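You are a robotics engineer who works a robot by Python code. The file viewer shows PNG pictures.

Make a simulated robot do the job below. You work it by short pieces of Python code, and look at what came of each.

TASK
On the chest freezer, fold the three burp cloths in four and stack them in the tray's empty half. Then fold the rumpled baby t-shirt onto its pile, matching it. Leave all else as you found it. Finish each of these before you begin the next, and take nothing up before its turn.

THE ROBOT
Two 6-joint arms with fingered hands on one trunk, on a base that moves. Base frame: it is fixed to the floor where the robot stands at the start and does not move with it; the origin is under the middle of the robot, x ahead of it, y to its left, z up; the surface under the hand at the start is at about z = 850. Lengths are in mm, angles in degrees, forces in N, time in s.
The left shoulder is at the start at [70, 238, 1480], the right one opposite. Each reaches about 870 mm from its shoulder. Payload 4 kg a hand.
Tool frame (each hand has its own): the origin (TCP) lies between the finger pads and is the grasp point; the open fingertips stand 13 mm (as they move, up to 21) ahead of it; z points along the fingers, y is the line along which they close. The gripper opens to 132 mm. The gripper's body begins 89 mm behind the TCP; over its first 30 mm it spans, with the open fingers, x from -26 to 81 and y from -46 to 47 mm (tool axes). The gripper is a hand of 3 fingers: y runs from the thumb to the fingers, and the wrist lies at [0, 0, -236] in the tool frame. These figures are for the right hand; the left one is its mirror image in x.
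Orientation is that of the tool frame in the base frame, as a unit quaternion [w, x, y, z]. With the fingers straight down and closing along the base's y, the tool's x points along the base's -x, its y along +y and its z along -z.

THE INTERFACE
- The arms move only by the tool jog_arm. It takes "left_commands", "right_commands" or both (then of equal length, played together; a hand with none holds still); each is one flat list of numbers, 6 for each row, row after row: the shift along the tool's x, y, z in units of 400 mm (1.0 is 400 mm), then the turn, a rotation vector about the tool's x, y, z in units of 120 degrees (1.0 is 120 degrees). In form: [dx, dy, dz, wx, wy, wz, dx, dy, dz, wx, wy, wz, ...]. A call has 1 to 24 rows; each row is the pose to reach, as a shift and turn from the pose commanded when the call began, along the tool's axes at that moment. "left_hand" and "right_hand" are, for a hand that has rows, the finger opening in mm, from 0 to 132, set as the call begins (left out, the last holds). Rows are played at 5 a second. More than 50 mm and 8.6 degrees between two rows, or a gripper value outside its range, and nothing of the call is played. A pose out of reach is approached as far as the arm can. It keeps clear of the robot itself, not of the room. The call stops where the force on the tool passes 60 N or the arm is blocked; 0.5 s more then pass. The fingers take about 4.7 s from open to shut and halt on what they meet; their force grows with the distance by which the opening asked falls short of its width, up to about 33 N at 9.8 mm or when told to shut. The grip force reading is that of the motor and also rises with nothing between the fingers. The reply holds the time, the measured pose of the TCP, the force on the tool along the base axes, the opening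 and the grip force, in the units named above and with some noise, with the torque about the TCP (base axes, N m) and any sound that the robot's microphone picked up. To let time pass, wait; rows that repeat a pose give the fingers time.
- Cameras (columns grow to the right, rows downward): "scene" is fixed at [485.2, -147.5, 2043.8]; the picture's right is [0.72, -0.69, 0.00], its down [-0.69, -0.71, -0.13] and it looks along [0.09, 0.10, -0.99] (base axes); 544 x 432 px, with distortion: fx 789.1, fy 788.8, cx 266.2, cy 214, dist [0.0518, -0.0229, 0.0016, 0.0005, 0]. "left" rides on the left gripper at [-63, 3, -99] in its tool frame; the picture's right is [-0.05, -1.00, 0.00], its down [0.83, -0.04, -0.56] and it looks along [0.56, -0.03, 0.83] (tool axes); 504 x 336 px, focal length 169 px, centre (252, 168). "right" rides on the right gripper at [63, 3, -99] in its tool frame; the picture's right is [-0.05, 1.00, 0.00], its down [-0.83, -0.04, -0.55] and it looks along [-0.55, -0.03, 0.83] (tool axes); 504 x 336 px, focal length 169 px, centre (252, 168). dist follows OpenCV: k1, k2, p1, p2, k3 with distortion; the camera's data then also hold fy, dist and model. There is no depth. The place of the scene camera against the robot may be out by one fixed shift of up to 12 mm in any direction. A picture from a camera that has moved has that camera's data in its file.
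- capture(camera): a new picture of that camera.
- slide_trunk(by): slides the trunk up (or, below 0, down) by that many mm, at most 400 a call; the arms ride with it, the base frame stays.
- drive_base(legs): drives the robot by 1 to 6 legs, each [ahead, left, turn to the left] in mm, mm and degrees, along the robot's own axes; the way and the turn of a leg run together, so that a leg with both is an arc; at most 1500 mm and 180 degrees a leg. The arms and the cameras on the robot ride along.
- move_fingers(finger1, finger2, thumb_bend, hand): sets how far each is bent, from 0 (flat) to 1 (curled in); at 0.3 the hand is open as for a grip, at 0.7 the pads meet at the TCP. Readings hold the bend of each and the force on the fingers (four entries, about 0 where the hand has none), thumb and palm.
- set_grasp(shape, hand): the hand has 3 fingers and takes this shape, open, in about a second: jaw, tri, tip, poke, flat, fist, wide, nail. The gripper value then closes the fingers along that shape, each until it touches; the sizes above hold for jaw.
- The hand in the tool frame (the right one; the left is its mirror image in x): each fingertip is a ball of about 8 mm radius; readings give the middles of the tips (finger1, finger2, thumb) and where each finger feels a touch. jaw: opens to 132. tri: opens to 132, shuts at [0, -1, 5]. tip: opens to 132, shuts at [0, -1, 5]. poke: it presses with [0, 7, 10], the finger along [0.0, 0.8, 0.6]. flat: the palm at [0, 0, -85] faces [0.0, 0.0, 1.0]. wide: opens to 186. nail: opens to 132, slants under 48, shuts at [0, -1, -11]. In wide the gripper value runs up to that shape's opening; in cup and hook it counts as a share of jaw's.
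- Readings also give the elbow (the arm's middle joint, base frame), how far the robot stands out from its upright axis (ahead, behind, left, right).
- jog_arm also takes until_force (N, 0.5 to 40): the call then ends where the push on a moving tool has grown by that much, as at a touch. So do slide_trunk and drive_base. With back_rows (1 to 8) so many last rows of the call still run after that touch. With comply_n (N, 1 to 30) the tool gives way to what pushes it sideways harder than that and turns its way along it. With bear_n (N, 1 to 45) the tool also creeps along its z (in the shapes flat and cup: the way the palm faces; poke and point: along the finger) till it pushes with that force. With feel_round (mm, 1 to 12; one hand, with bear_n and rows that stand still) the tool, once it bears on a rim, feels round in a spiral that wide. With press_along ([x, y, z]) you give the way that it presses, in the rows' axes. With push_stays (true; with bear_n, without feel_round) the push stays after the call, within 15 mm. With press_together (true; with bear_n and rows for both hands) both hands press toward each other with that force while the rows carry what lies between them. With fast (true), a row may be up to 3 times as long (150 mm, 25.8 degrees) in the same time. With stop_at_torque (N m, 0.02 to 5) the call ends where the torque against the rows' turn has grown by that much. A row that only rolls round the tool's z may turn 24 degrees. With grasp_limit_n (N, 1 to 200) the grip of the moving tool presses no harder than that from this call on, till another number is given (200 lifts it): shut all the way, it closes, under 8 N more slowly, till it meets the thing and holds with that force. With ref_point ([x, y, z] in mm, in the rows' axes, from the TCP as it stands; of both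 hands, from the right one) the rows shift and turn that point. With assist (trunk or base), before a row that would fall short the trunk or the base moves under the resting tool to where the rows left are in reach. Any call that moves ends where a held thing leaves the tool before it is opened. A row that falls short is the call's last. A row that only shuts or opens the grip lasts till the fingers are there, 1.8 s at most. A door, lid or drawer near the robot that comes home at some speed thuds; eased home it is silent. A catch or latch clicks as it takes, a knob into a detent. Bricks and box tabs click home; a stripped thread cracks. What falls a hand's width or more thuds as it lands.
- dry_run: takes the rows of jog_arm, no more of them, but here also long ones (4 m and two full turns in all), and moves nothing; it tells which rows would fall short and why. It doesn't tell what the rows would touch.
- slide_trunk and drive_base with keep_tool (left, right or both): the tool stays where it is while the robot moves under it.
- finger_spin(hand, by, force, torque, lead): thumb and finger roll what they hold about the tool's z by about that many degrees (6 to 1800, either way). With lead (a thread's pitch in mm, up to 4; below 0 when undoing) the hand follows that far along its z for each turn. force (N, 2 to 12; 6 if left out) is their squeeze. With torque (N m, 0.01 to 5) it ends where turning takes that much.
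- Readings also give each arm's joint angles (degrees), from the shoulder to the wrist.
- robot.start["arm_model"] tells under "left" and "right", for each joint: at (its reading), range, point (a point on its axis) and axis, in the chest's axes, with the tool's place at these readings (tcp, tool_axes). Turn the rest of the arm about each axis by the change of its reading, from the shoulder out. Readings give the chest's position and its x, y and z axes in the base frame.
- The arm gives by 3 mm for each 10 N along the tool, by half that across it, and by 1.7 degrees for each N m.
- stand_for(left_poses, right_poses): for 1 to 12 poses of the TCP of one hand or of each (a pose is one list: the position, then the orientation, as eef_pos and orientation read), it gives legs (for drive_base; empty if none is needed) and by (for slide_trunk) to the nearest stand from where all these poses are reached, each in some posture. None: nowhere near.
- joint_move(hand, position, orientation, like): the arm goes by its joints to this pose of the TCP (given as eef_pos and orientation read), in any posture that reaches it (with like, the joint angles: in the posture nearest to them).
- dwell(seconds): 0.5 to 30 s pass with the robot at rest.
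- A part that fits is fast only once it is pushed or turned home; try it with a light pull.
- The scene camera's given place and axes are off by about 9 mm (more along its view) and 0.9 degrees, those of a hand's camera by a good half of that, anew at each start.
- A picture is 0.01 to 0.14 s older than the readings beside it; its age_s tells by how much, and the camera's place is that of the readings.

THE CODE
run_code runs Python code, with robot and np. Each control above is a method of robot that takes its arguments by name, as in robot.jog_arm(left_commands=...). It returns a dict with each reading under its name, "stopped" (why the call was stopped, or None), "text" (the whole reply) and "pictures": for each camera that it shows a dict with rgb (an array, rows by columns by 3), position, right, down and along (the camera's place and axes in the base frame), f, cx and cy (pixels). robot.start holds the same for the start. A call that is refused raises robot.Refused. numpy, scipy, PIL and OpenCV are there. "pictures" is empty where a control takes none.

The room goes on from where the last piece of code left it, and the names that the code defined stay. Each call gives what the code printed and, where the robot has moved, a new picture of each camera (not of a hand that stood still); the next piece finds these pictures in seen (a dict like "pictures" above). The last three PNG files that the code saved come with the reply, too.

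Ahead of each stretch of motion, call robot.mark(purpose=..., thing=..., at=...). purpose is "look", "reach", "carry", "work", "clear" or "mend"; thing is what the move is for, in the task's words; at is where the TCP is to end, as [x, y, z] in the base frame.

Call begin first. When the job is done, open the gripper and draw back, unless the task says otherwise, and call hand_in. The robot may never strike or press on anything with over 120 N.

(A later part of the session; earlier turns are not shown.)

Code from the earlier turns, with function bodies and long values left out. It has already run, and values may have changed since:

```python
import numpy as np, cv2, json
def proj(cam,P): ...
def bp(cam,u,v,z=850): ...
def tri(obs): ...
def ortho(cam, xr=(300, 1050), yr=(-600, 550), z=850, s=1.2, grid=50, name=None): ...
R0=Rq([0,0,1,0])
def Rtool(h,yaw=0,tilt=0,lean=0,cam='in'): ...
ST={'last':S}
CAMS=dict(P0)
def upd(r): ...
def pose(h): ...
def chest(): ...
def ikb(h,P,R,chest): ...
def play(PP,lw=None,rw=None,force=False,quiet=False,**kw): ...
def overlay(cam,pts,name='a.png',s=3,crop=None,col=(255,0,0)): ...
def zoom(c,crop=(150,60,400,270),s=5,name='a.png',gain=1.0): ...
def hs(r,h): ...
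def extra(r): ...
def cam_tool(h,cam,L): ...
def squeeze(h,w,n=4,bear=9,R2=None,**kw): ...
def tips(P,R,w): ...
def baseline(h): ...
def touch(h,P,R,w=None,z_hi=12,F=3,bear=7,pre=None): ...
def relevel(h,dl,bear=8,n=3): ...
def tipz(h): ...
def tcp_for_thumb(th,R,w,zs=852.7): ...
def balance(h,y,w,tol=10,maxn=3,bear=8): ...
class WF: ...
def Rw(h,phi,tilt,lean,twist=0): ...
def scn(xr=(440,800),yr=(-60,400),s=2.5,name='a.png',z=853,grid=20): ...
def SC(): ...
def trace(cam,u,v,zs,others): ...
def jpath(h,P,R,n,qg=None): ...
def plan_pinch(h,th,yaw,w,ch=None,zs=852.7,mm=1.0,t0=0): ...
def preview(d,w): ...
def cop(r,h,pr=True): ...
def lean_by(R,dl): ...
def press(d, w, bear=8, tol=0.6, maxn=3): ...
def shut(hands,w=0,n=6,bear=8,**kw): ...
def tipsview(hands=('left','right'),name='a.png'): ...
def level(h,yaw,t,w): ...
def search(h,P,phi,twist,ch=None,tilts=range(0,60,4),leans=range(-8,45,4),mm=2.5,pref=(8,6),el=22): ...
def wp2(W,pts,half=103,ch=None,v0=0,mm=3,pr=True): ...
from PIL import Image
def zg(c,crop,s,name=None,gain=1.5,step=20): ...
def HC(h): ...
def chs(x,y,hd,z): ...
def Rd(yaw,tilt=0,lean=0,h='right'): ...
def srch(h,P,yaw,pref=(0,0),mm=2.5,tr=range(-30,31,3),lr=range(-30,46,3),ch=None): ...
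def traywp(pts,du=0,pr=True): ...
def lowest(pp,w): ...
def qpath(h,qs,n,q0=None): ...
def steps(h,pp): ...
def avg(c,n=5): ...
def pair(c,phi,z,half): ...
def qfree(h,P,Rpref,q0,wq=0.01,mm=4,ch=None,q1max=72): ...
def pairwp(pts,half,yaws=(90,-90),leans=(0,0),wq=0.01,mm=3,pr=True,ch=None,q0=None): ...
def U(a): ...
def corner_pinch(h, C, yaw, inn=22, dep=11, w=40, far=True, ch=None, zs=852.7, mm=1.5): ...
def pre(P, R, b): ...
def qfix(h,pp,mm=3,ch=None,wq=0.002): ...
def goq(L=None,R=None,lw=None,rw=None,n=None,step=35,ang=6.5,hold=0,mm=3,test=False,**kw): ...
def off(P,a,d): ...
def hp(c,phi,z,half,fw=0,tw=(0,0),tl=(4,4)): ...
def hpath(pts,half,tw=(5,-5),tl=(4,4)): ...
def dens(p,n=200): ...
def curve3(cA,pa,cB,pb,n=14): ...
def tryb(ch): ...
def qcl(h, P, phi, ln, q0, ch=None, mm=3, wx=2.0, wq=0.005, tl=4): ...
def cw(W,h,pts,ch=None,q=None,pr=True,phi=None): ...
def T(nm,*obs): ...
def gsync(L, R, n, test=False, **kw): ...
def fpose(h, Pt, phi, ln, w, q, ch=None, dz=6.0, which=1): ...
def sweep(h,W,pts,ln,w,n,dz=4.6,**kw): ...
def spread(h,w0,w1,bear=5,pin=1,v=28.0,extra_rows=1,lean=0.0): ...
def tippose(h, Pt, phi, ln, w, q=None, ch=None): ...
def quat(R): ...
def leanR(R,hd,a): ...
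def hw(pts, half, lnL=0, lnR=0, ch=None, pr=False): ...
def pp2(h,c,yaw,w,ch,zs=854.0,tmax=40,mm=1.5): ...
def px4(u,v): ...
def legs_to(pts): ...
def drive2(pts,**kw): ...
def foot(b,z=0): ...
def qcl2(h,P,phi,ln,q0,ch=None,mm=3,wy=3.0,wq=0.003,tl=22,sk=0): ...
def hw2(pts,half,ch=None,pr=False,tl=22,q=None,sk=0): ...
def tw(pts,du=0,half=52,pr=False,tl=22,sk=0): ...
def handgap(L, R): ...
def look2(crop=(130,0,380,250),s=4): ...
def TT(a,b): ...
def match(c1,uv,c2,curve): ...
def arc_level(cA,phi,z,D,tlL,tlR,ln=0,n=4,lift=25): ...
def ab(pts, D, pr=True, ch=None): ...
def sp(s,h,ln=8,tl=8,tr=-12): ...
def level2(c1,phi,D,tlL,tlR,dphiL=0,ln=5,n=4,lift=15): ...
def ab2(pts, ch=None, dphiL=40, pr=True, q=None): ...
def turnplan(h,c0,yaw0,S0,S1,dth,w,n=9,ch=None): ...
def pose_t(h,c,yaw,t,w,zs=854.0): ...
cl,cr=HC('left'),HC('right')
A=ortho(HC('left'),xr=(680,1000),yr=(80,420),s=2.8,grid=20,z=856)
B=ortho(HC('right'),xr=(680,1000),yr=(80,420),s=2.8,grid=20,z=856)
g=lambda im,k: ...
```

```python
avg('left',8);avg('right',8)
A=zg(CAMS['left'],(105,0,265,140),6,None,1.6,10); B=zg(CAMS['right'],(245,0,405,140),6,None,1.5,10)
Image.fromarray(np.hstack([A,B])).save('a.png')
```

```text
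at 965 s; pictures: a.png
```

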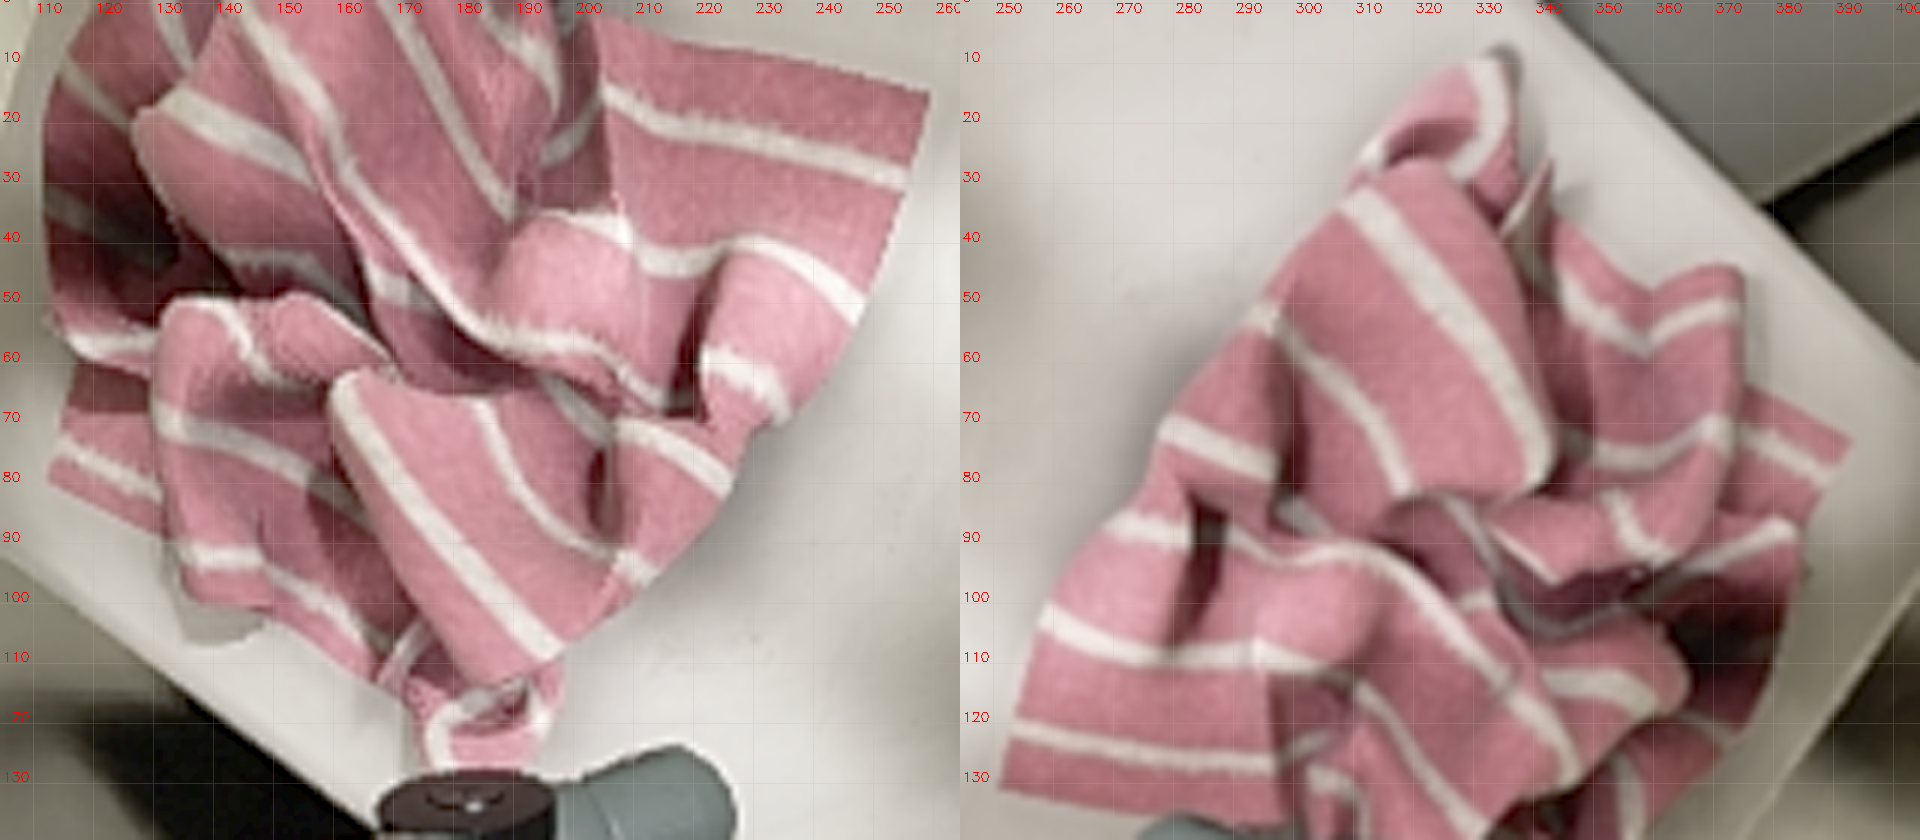

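```python
avg('scene',4)
c=SC()
A=ortho(c,xr=(-200,520),yr=(-300,560),s=1.1,grid=50,z=250)
Image.fromarray(A).save('a.png')
print(tri([(HC('left'),209,96),(HC('right'),295,52)]),tri([(HC('left'),223,80),(HC('right'),278,71)]),tri([(HC('left'),195,108),(HC('right'),308,33)]),tri([(HC('left'),257,15),(HC('right'),251,130)]),tri([(HC('left'),233,67),(HC('right'),270,87)]))
for bx,by,hd in [(100,-80,0),(105,-80,-6),(105,-90,-12),(105,-100,-18)]:
    for cz in (1350,1300,1260):
        ch=chs(bx,by,hd,cz); o=pp2('left',(783,276),69,46,ch)
        print(bx,by,hd,cz,None if o is None else (o[2],ikb('left',o[0],o[1],ch)[1].round()))
```

```text
(array([760.99259559, 284.75435507, 858.94191757]), [1.6151630636057257, 1.6151630636057916]) (array([750.44886925, 252.36084601, 856.85807329]), [2.9820519884145273, 2.982051988414733]) (array([766.30542273, 309.20079497, 871.33751181]), [3.892917576568037, 3.892917576568065]) (array([747.0944019 , 155.73530415, 853.22625858]), [1.194668686040177, 1.194668686039803]) (array([749.16180618, 228.79367487, 847.96097275]), [1.620895083732677, 1.6208950837325247])
100 -80 0 1350 (12, array([ 50.,  12.,   0.,  31.,  13., -71.,  57.]))
100 -80 0 1300 (6, array([ 57.,  12.,   0.,  29.,   9., -81.,  58.]))
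100 -80 0 1260 (4, array([ 59.,  12.,   0.,  33.,   8., -88.,  59.]))
105 -80 -6 1350 (4, array([ 51.,  18.,   0.,  29.,  13., -78.,  59.]))
105 -80 -6 1300 (0, array([ 54.,  18.,   0.,  32.,  11., -88.,  60.]))
105 -80 -6 1260 (0, array([ 53.,  19.,   0.,  41.,  12., -96.,  61.]))
105 -90 -12 1350 (0, array([ 47.,  26.,   0.,  31.,  18., -82.,  59.]))
105 -90 -12 1300 (0, array([ 44.,  28.,   0.,  45.,  20., -93.,  62.]))
105 -90 -12 1260 (0, array([ 44.,  29.,   0.,  51.,  21., -99.,  63.]))
105 -100 -18 1350 (0, array([ 37.,  35.,   0.,  42.,  28., -85.,  61.]))
105 -100 -18 1300 (0, array([ 35.,  38.,   0.,  52.,  31., -94.,  65.]))
105 -100 -18 1260 (0, array([ 35.,  40.,   0.,  58.,  33., -99.,  67.]))
at 965 s; pictures: a.png
```

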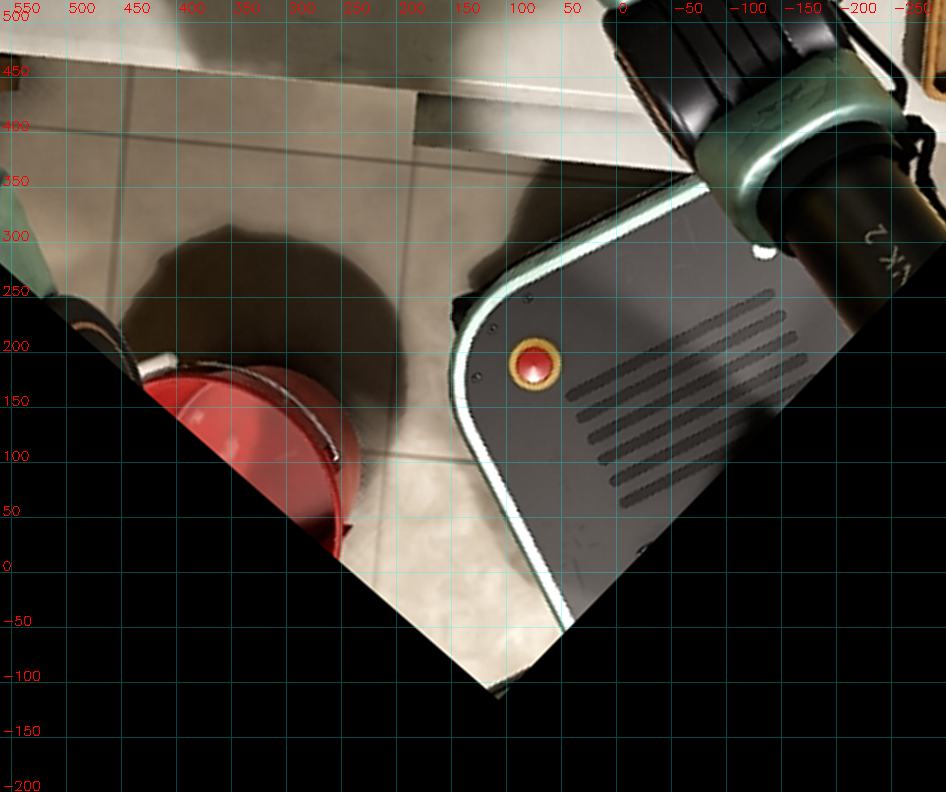

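```python
robot.mark(purpose='reach',thing='pink burp cloth',at=[780.,278.,866.])
r=drive2([(112,-72,-10)])
P,R_,t=pp2('left',(779,279),71,46,chest()); print(P,t)
pp=goq(L=[(P+[-5,0,60],R_)],lw=46,test=True)
print(len(pp['left']),lowest(pp['left'],46))
r=play(pp,lw=46)
avg('left',6)
A=ortho(HC('left'),xr=(720,860),yr=(200,380),s=6,grid=10,z=858)
Image.fromarray(g(A,1.5)).save('b.png')
Image.fromarray(zg(CAMS['left'],(130,30,380,250),5,None,1.6,10)).save('a.png')
```

```text
t 967.3 stopped None
  left [775.0, -109.3, 1019.9] F [0.4, 0.2, 0.5] w 33.4 gf 0.2 q [45.3, -10.3, 0.0, 66.9, 9.9, -100.6, 7.7]
  right [742.9, -285.4, 1018.0] F [0.6, 0.8, -0.5] w 34.8 gf 0.1 q [44.8, -8.0, 0.0, 68.0, 11.8, -101.4, 7.0]
[114.9, -73.9, -10.3] [116.4, -73.9, 1350.7] []
[779.0102709  279.02982885 867.44983623] 0
15 914.0
NOTE ["left joints allow a turn about the tool's z of: [230.0, -100.0]"]
t 971.2 stopped None
  left [774.1, 279.0, 927.1] F [0.4, -0.2, 0.1] w 45.2 gf 0.1 q [41.2, 25.2, 0.0, 54.0, 19.4, -97.5, 66.1]
  right [743.0, -285.0, 1018.1] F [0.1, 0.6, -0.5] w 34.8 gf 0.1 q [44.8, -8.0, 0.0, 67.9, 11.7, -101.4, 7.0]
at 971 s; pictures: scene, right, left, b.png, a.png
```

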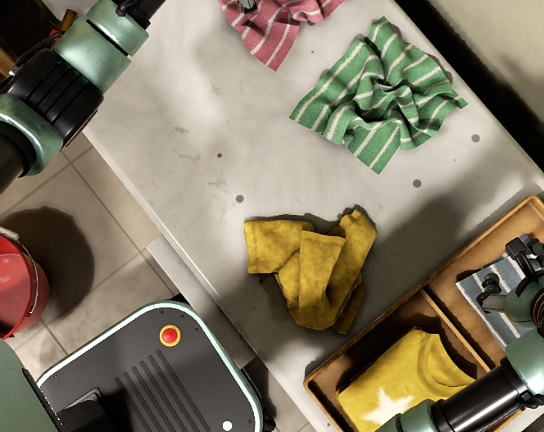

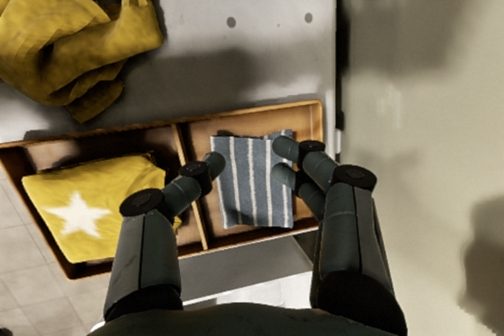

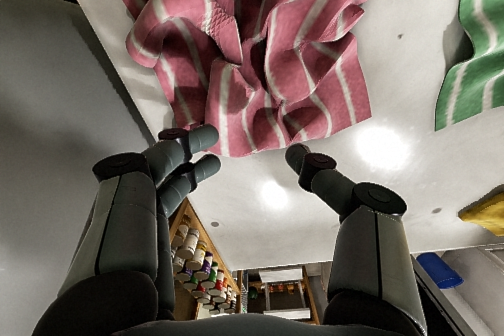

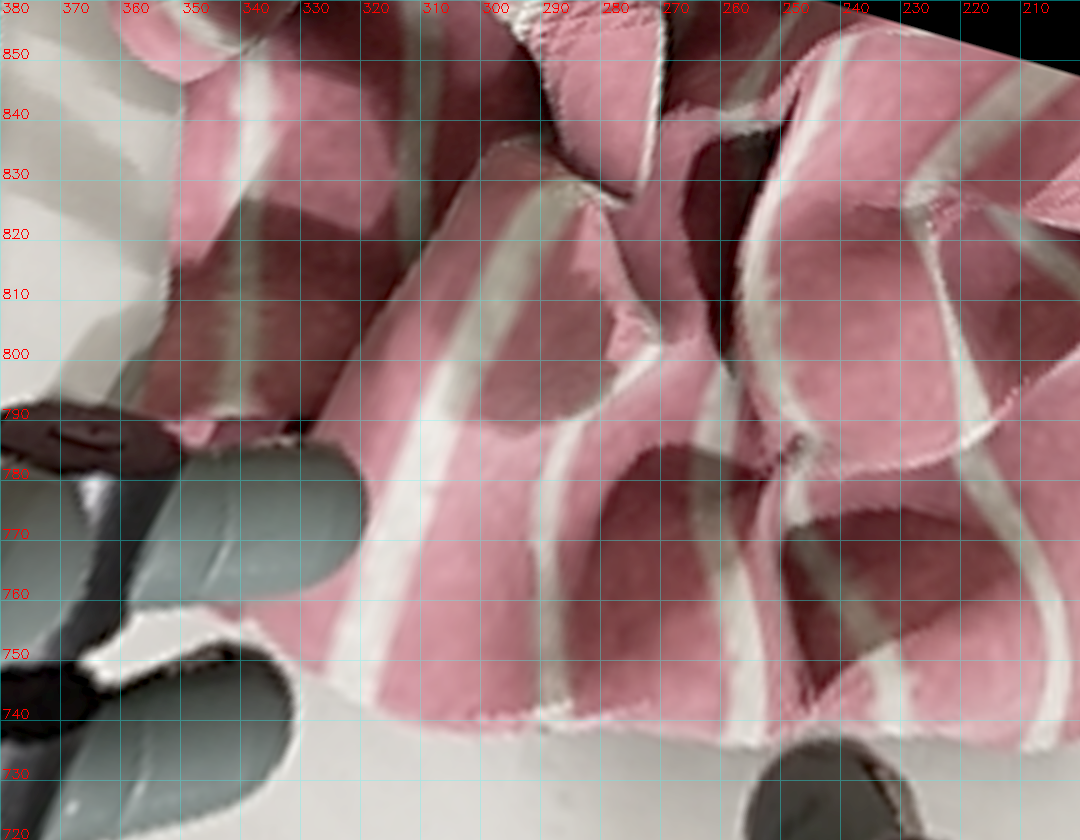

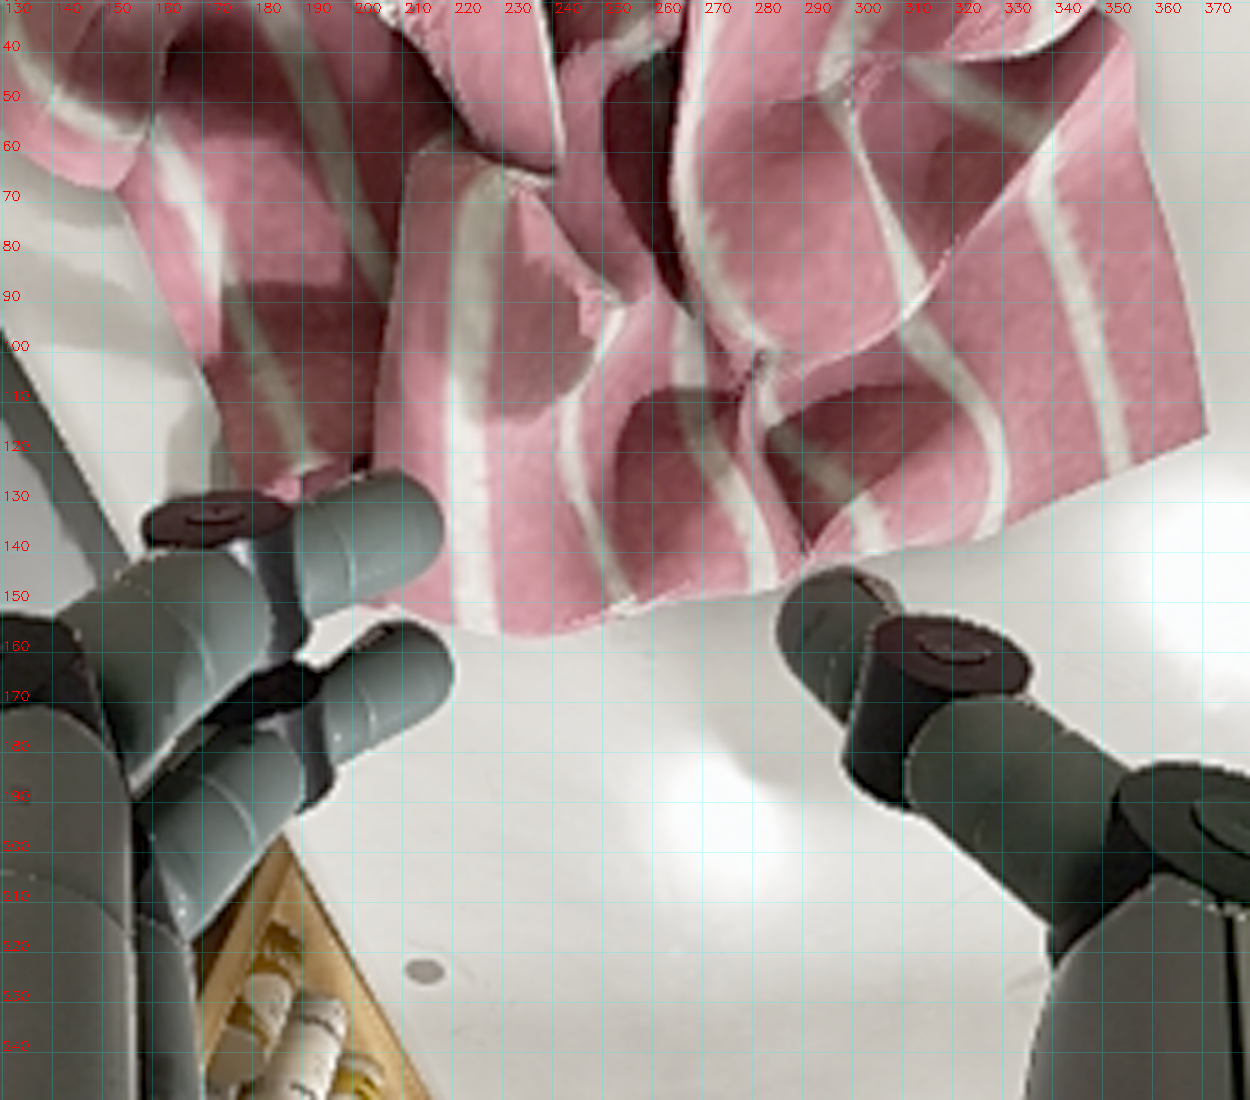

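```python
avg('scene',8)
cl=HC('left')
print('corner',bp(cl,371,116,853).round(1))
Image.fromarray(zg(CAMS['scene'],(205,0,345,80),12,None,1.2,10)).save('a.png')
for nm,uv in [('s2',(327,137)),('s3',(303,140)),('s4',(282,147)),('s5',(253,152)),('s6',(224,156))]:
    print(nm,[bp(cl,*uv,z).round()[:2].tolist() for z in (853,863,873,883)])
```

```text
corner [743.3 159.5 853. ]
s2 [[732.0, 205.0], [738.0, 209.0], [744.0, 212.0], [749.0, 215.0]]
s3 [[736.0, 232.0], [742.0, 233.0], [747.0, 235.0], [753.0, 237.0]]
s4 [[734.0, 256.0], [740.0, 257.0], [745.0, 257.0], [751.0, 257.0]]
s5 [[737.0, 291.0], [743.0, 289.0], [748.0, 287.0], [754.0, 286.0]]
s6 [[742.0, 326.0], [747.0, 322.0], [752.0, 318.0], [758.0, 315.0]]
at 971 s; pictures: a.png
```

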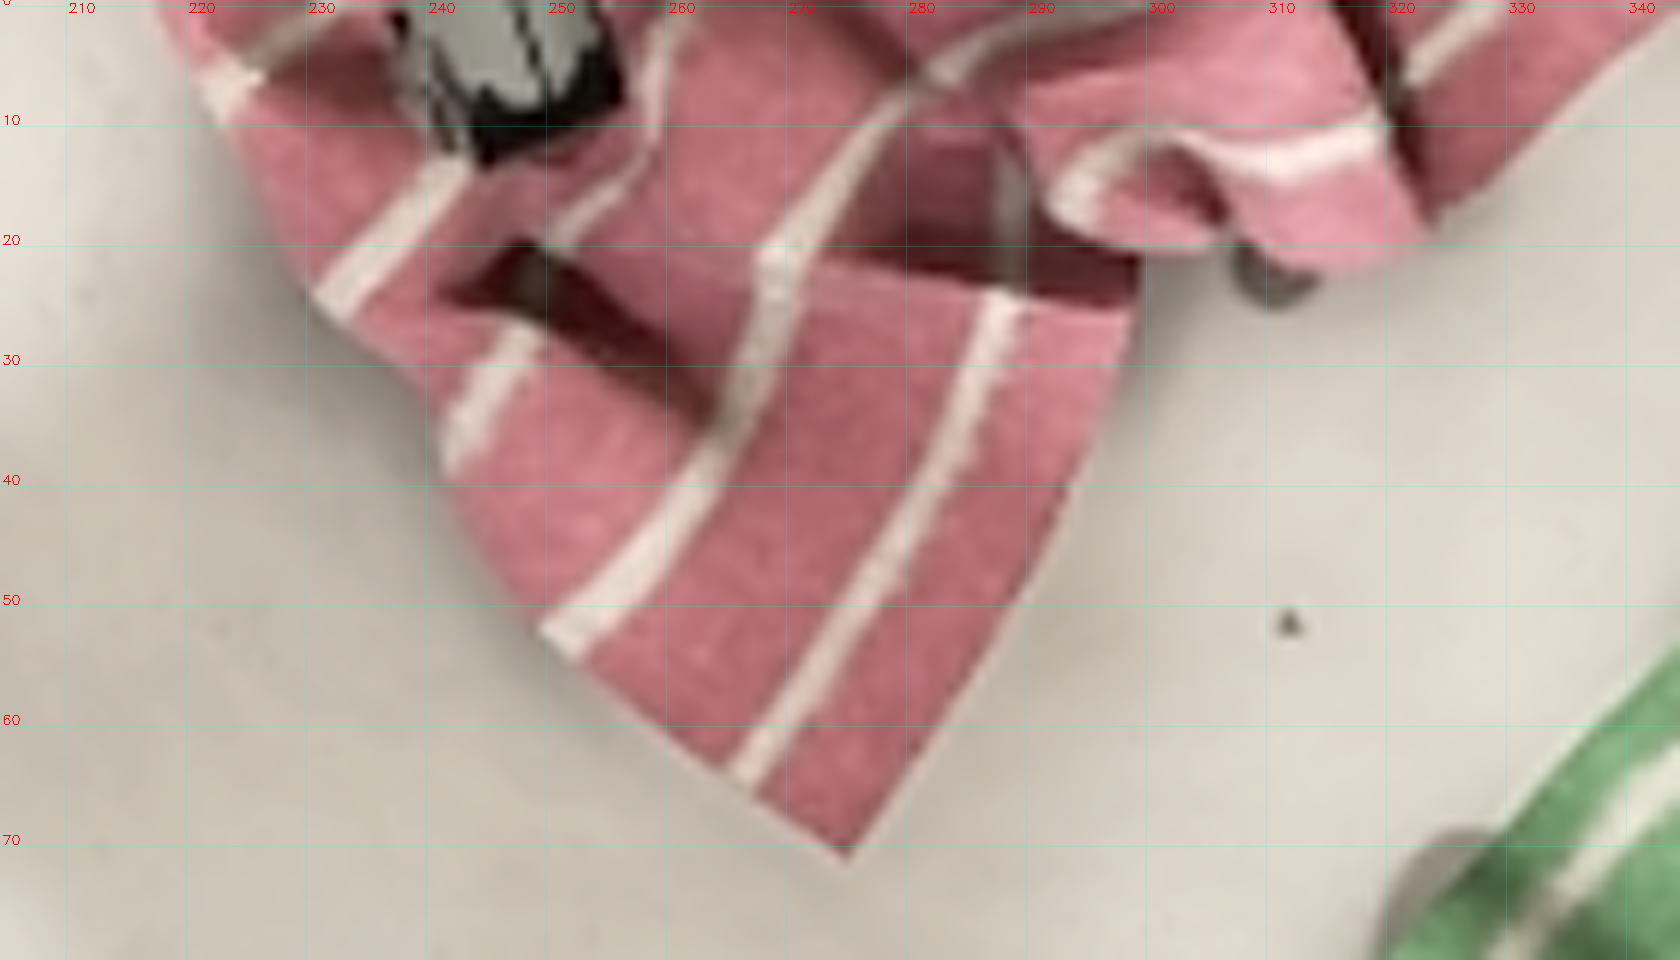

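```python
sc=SC(); d=bp(cl,371,116,853)-bp(sc,275,70.5,853); print(d)
sc2=dict(sc); sc2['position']=sc['position']+d
for nm,a,b in [('s1',(354,124),(266.3,64.7)),('s2',(327,137),(251,53)),('s3',(303,140),(242,38.5)),('s4',(282,147),(232,25)),('s5',(253,152),(222,8))]:
    p,e=tri([(cl,*a),(sc2,*b)]); print(nm,p.round(),np.round(e,1))
# thumb check
P,R_=pose('left'); print(tips(P,R_,45.2).round(), proj(sc2,tips(P,R_,45.2)[2]))
```

```text
[-5.7957001  18.02808672  0.        ]
s1 [740. 176. 853.] [0.6 0.6]
s2 [735. 206. 857.] [0.9 0.9]
s3 [740. 232. 859.] [1.1 1.1]
s4 [742. 256. 867.] [1. 1.]
s5 [749. 286. 873.] [1.8 1.8]
[[773. 312. 921.]
 [796. 304. 922.]
 [764. 250. 923.]] [243.194355     3.88748755]
at 971 s; pictures: none, as the robot has not moved
```

```python
P,R_=pose_t('left',(770,284),75,0,40,zs=855.5)
r=goq(L=[(P+[0,0,14],R_)],lw=40,n=5,quiet=True)
ys=press({'left':(P,R_)},40,bear=7)
hs(ST['last'],'left')
avg('left',5)
Image.fromarray(zg(CAMS['left'],(130,30,380,250),5,None,1.8,10)).save('a.png')
```

```text
left cop 17.9 Fz -7.3 z 866.3 lean 0.0 w 39.7 ff [0.0, 0.0, 0.1, 0.0, 0.0, 0.0]
   left cop 22.2 Fz -5.3 z 866.6 lean 0.5 w 39.5 ff [0.0, 0.0, 0.0, 0.0, 0.0, 0.0]
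   left cop -6.1 Fz -7.1 z 866.5 lean 1.1 w 39.3 ff [0.0, 0.0, 0.0, 0.0, 0.0, 0.1]
left [770.7, 283.0, 866.5] F [-0.9, 0.0, 7.3] w 39.3 gf 0.1 ff [0.0, 0.0, 0.0, 0.0, 0.0, 0.1] tips [[-12.7, 27.8, 4.9], [11.7, 28.7, 5.4], [0.3, -29.6, 4.5]] touch [None, [15.8, 18.5, 12.9], None]
at 977 s; pictures: scene, left, a.png
```

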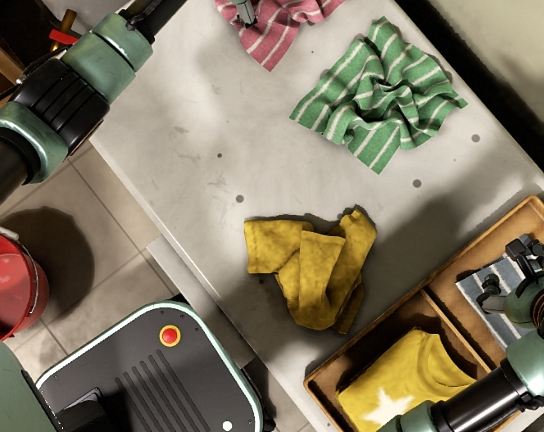

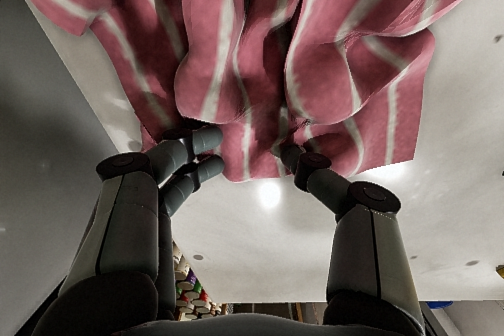

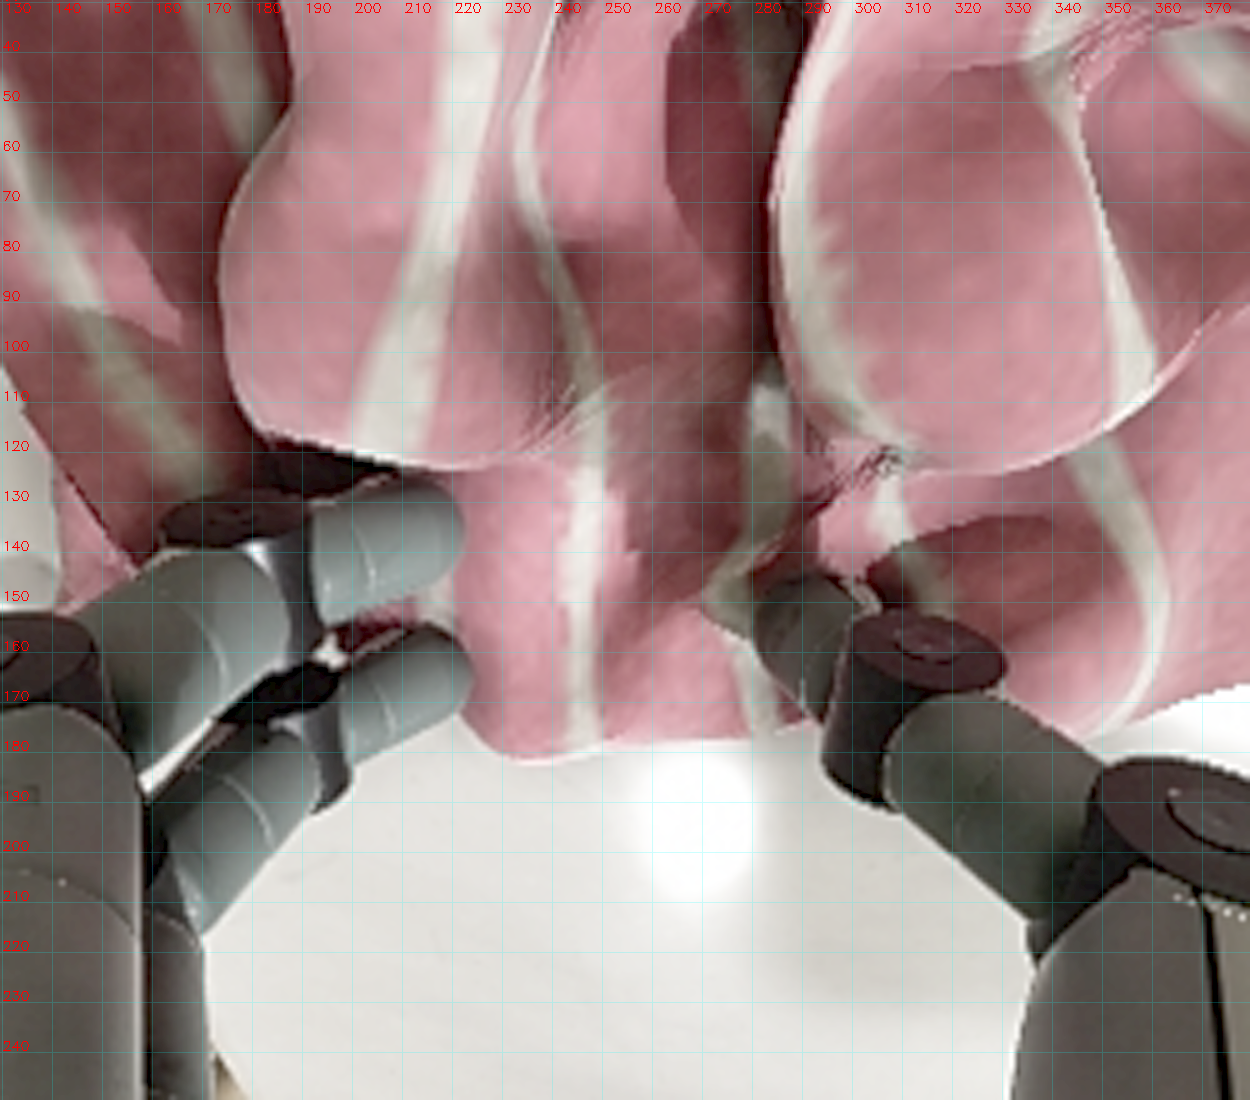

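```python
robot.mark(purpose='work',thing='pink burp cloth',at=[775.,300.,866.])
rws=[]
for k in [3,6,9,12,14.5,16,17,17,17,17]: rws+=[0,k/400,0,0,0,0]
r=upd(robot.jog_arm(left_commands=rws,left_hand=0.,bear_n=7,grasp_limit_n=15)); hs(r,'left'); print(extra(r))
avg('left',5)
Image.fromarray(zg(CAMS['left'],(130,30,380,250),5,None,1.8,10)).save('a.png')
```

```text
left [775.6, 300.4, 867.1] F [0.5, 0.6, 6.9] w 0.0 gf 14.9 ff [0.0, 0.0, 0.0, 0.0, 0.1, 0.0] tips [[-12.1, 3.0, 4.8], [11.9, 4.9, 5.0], [0.3, -12.9, 3.9]] touch None
[]
at 980 s; pictures: scene, left, a.png
```

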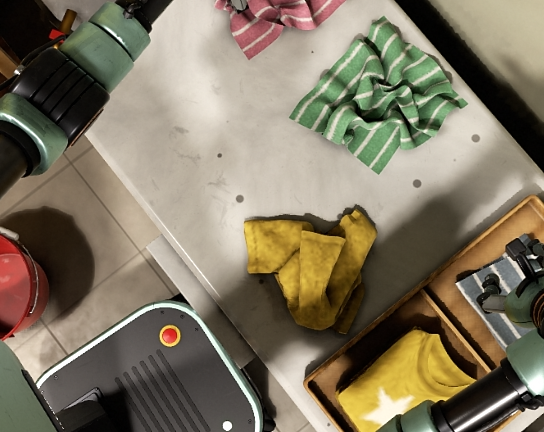

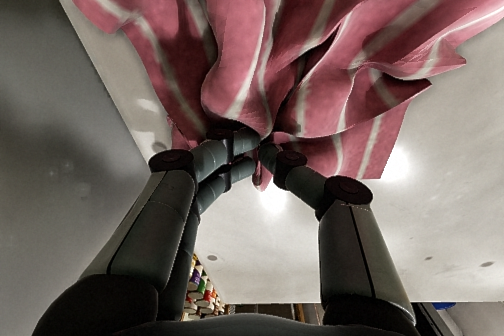

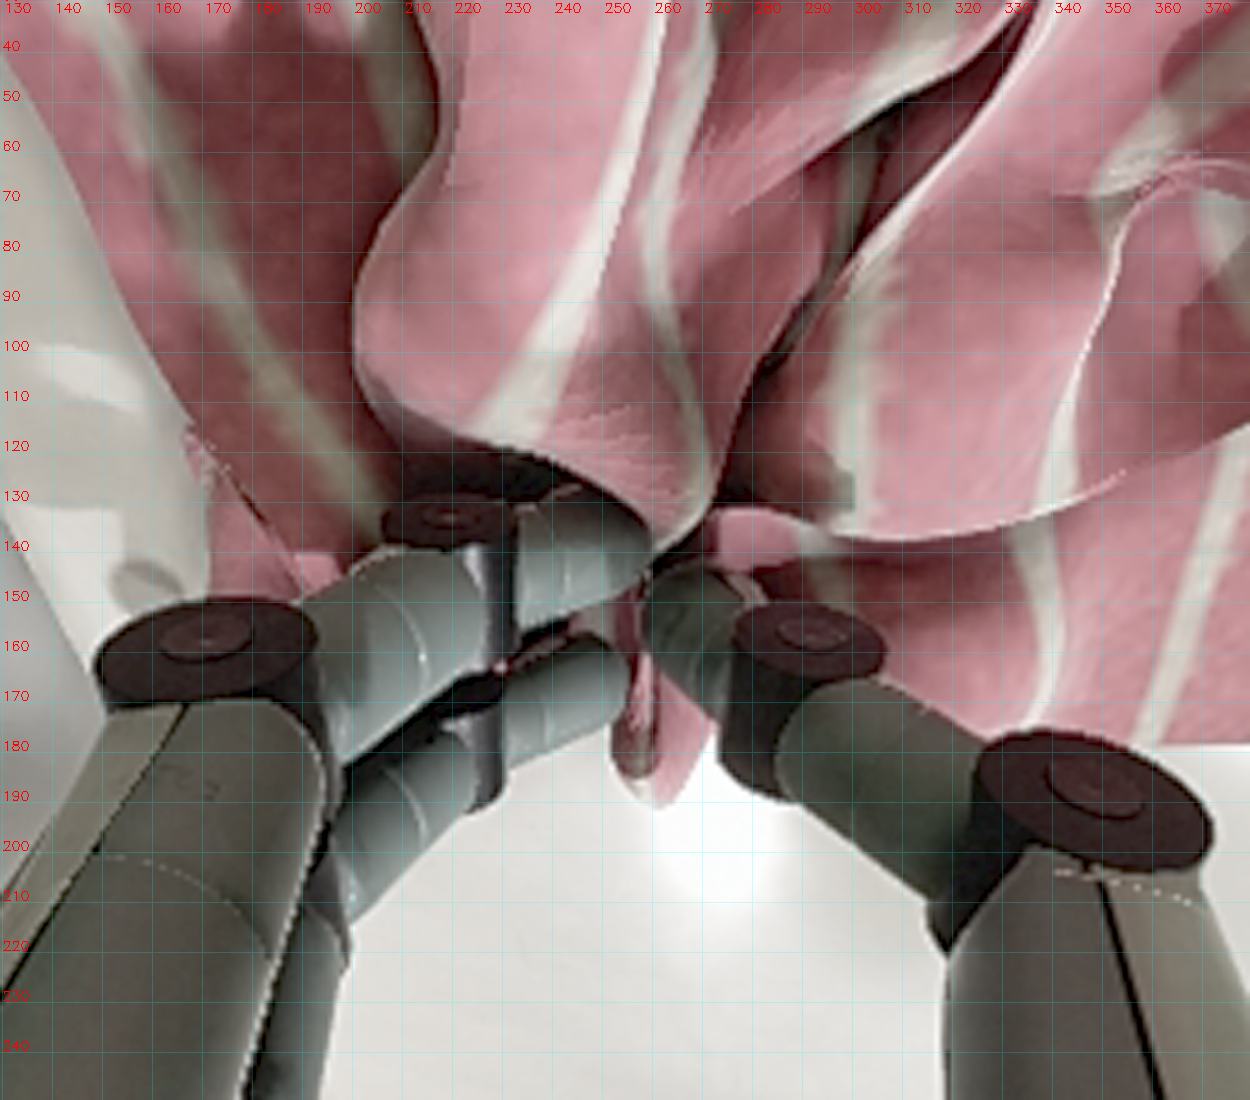

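```python
P,R_=pose('left')
robot.mark(purpose='carry',thing='pink burp cloth',at=[640.,320.,1200.])
r=goq(L=[(P+[0,0,25],R_),(P+[-12,0,100],R_)],n=9)
hs(r,'left')
avg('left',4)
Image.fromarray(zg(CAMS['left'],(130,30,380,250),5,None,1.8,10)).save('a.png')
```

```text
NOTE ["left joints allow a turn about the tool's z of: [240.0, -100.0]"]
t 981.8 stopped None
  left [762.2, 299.8, 964.0] F [0.5, 0.1, 0.2] w 0.0 gf 15.1 q [38.9, 28.9, 0.0, 62.9, 21.8, -103.6, 71.8]
  right [742.9, -285.0, 1018.2] F [0.4, 0.7, -0.8] w 34.8 gf 0.0 q [44.8, -8.0, 0.0, 67.8, 11.8, -101.4, 7.0]
left [762.2, 299.8, 964.0] F [0.5, 0.1, 0.2] w 0.0 gf 15.1 ff [0.0, 0.0, 0.0, 0.1, 0.1, 0.0] tips [[-11.9, -3.5, 2.7], [11.8, 2.5, 4.9], [0.3, -9.0, 2.9]] touch None
at 982 s; pictures: scene, left, a.png
```

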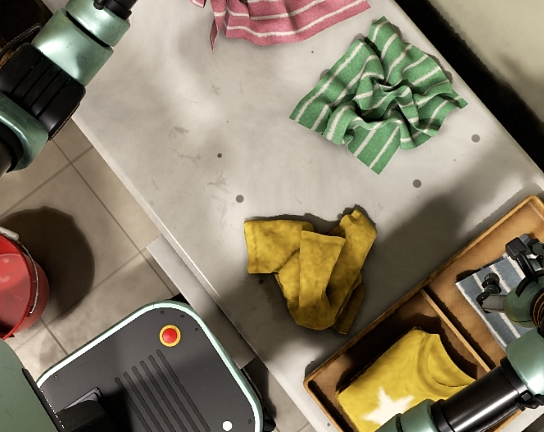

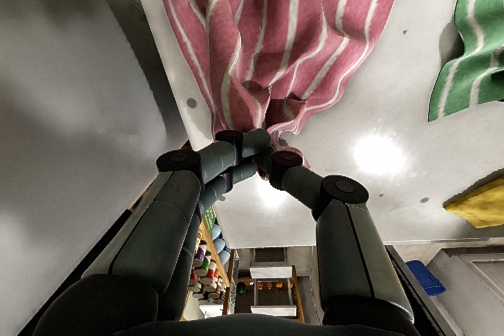

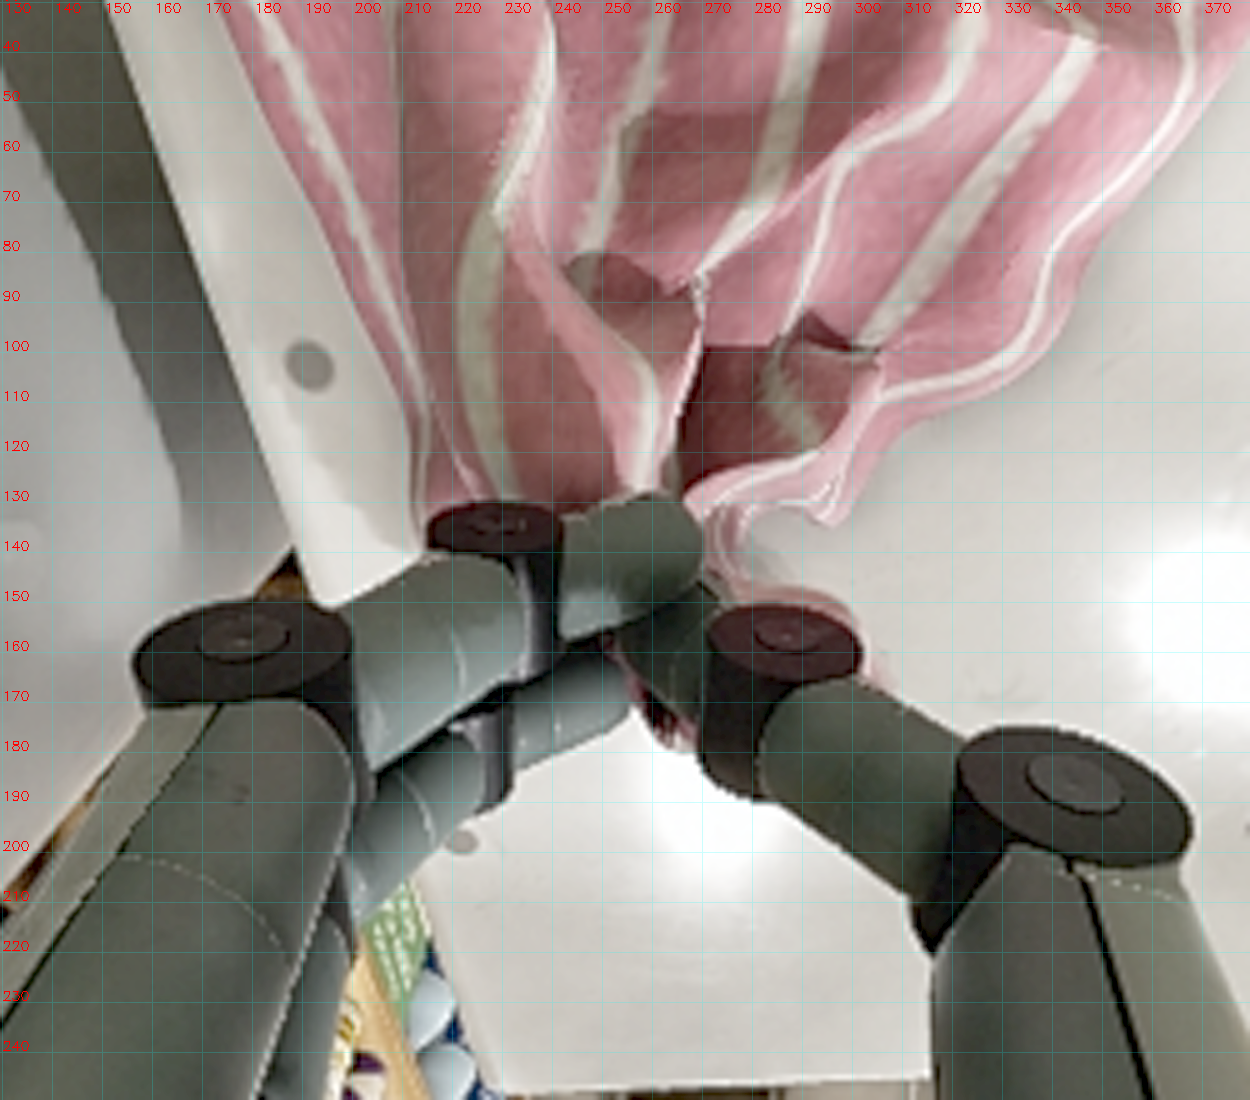

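```python
avg('scene',8)
A=zg(CAMS['scene'],(170,0,390,70),8,None,1.2,10)
B=zg(CAMS['left'],(130,0,420,200),6,None,1.8,10)
B=np.pad(B,((0,0),(0,A.shape[1]-B.shape[1]),(0,0)))
Image.fromarray(np.vstack([A,B])).save('a.png')
```

```text
at 983 s; pictures: a.png
```

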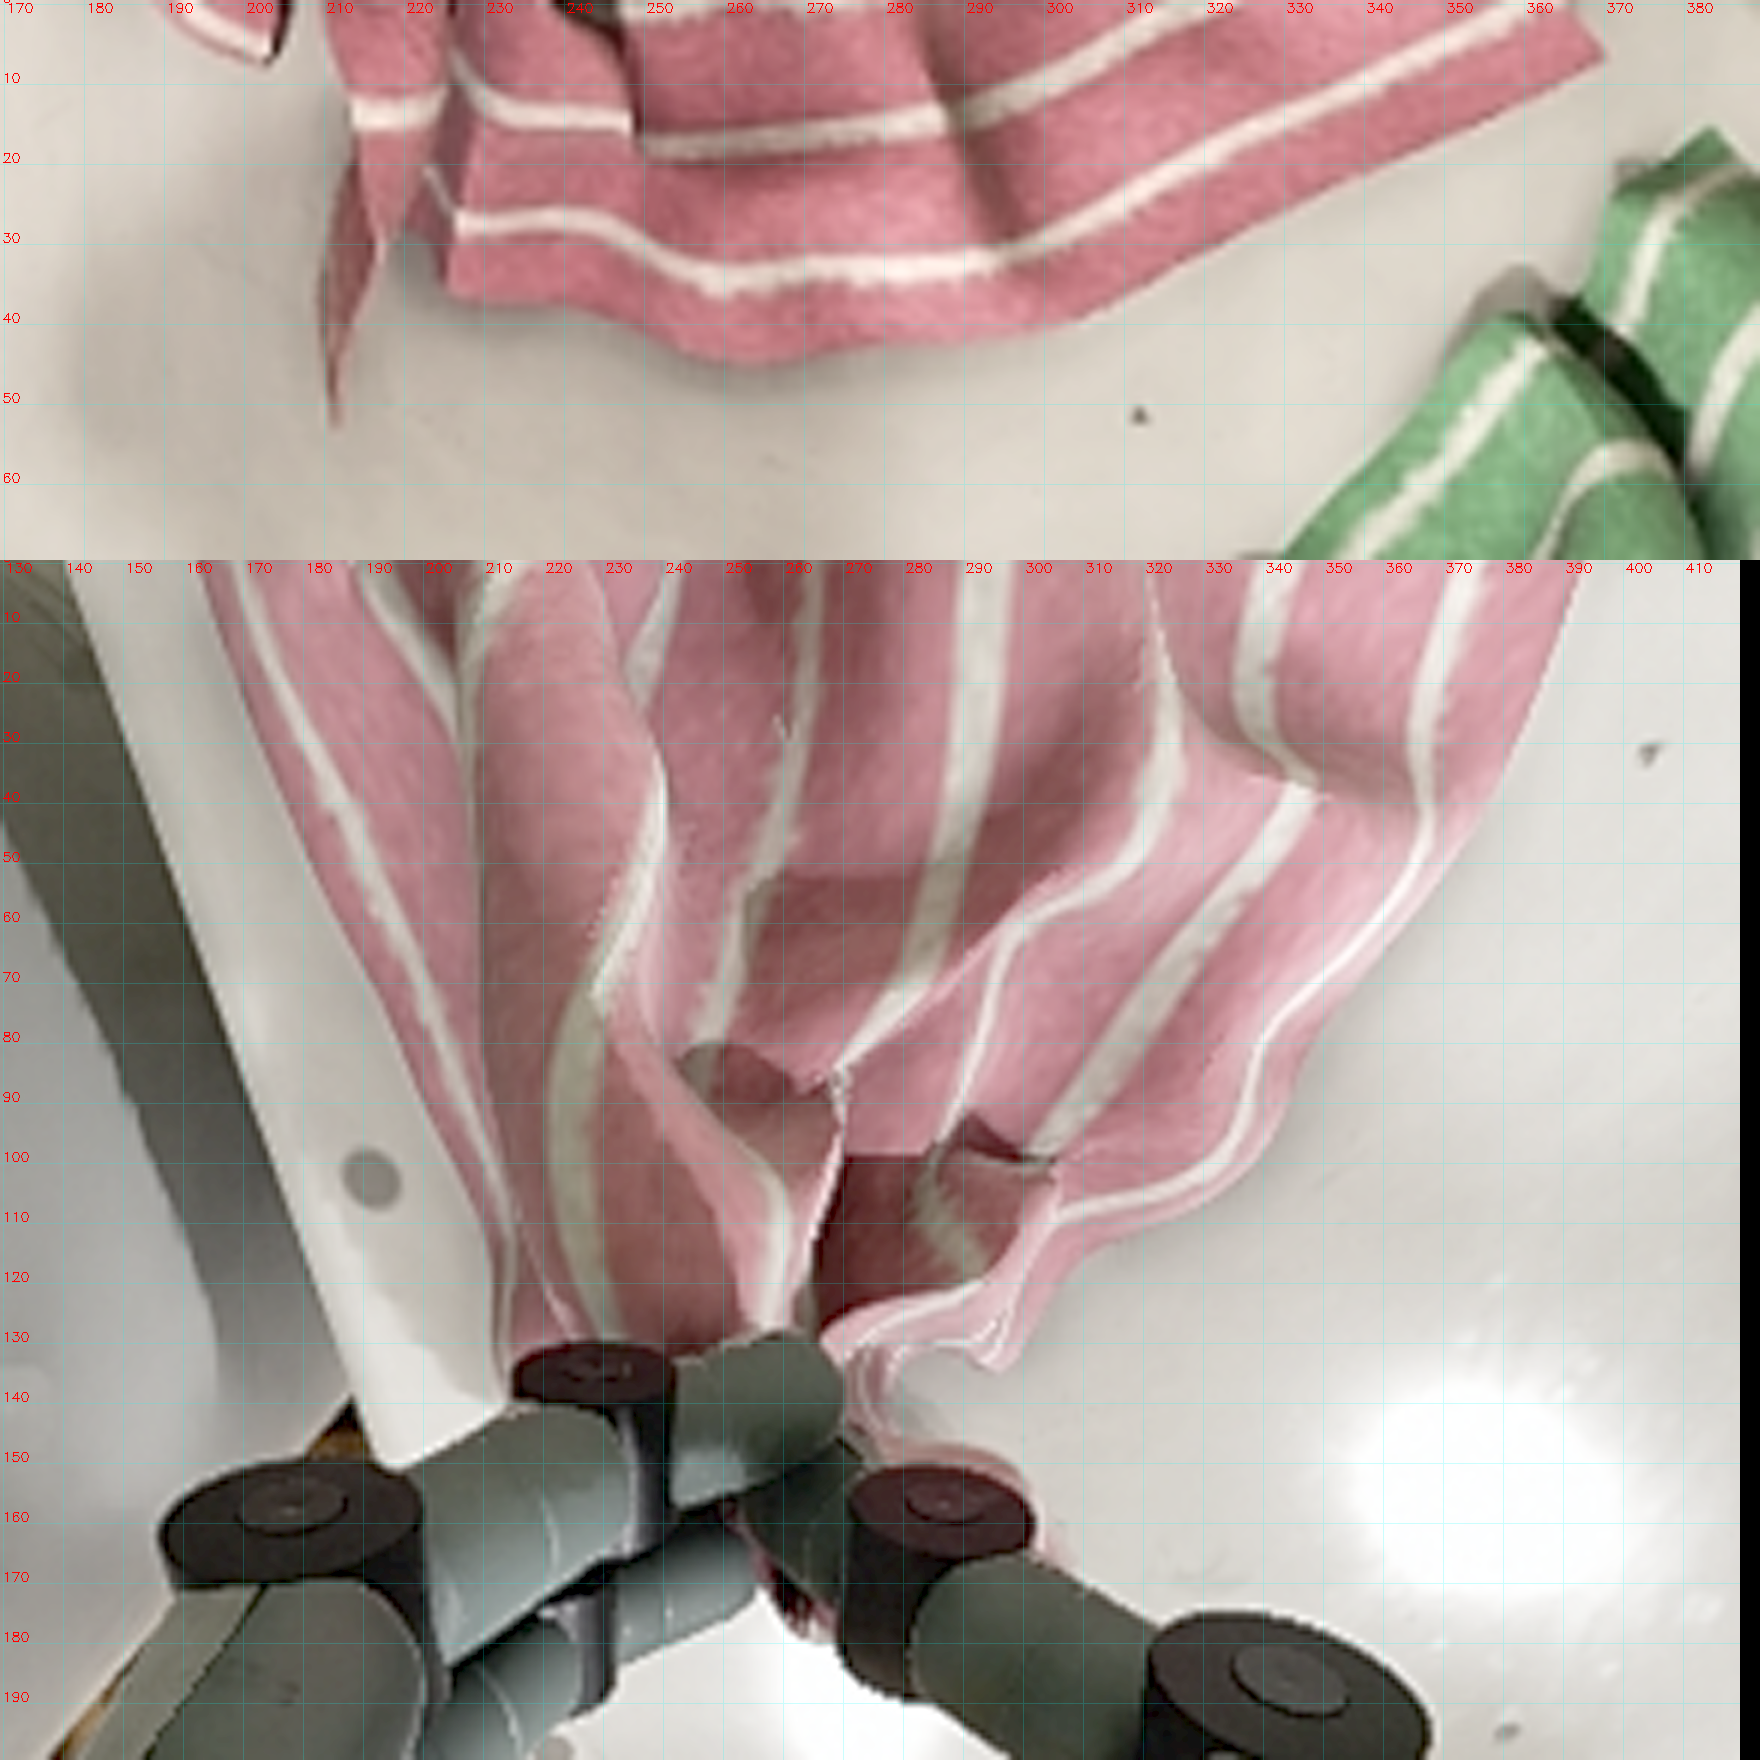

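```python
P,R_=pose('left')
robot.mark(purpose='work',thing='pink burp cloth',at=[545.,190.,880.])
W=[(np.array([715,286,925.]),Rtool('left',82,0,0)),(np.array([640,243,897.]),Rtool('left',95,0,0)),(np.array([548,190,885.]),Rtool('left',105,0,0))]
r=goq(L=W,n=14)
hs(r,'left')
avg('left',4); avg('scene',4)
A=ortho(HC('left'),xr=(480,880),yr=(40,420),s=2.5,grid=20,z=856)
sc2=SC(); sc2['position']=sc2['position']+d
B=ortho(sc2,xr=(480,880),yr=(40,420),s=2.5,grid=20,z=856)
Image.fromarray(np.hstack([g(A,1.5),B])).save('a.png')
```

```text
NOTE ["left joints allow a turn about the tool's z of: [290.0, -40.0]"]
t 986.1 stopped None
  left [547.5, 190.1, 884.4] F [0.5, 0.2, 0.3] w 0.0 gf 15.0 q [-5.4, 25.8, 0.0, 113.8, 26.5, -105.7, 125.7]
  right [742.6, -285.4, 1018.2] F [0.3, 0.2, -0.6] w 34.8 gf 0.2 q [45.0, -7.9, 0.0, 67.4, 11.8, -101.2, 7.0]
left [547.5, 190.1, 884.4] F [0.5, 0.2, 0.3] w 0.0 gf 15.0 ff [0.1, 0.0, 0.0, 0.0, 0.0, 0.0] tips [[-11.9, -3.5, 2.7], [11.8, 2.5, 4.9], [0.3, -9.0, 2.9]] touch None
at 986 s; pictures: scene, left, a.png
```

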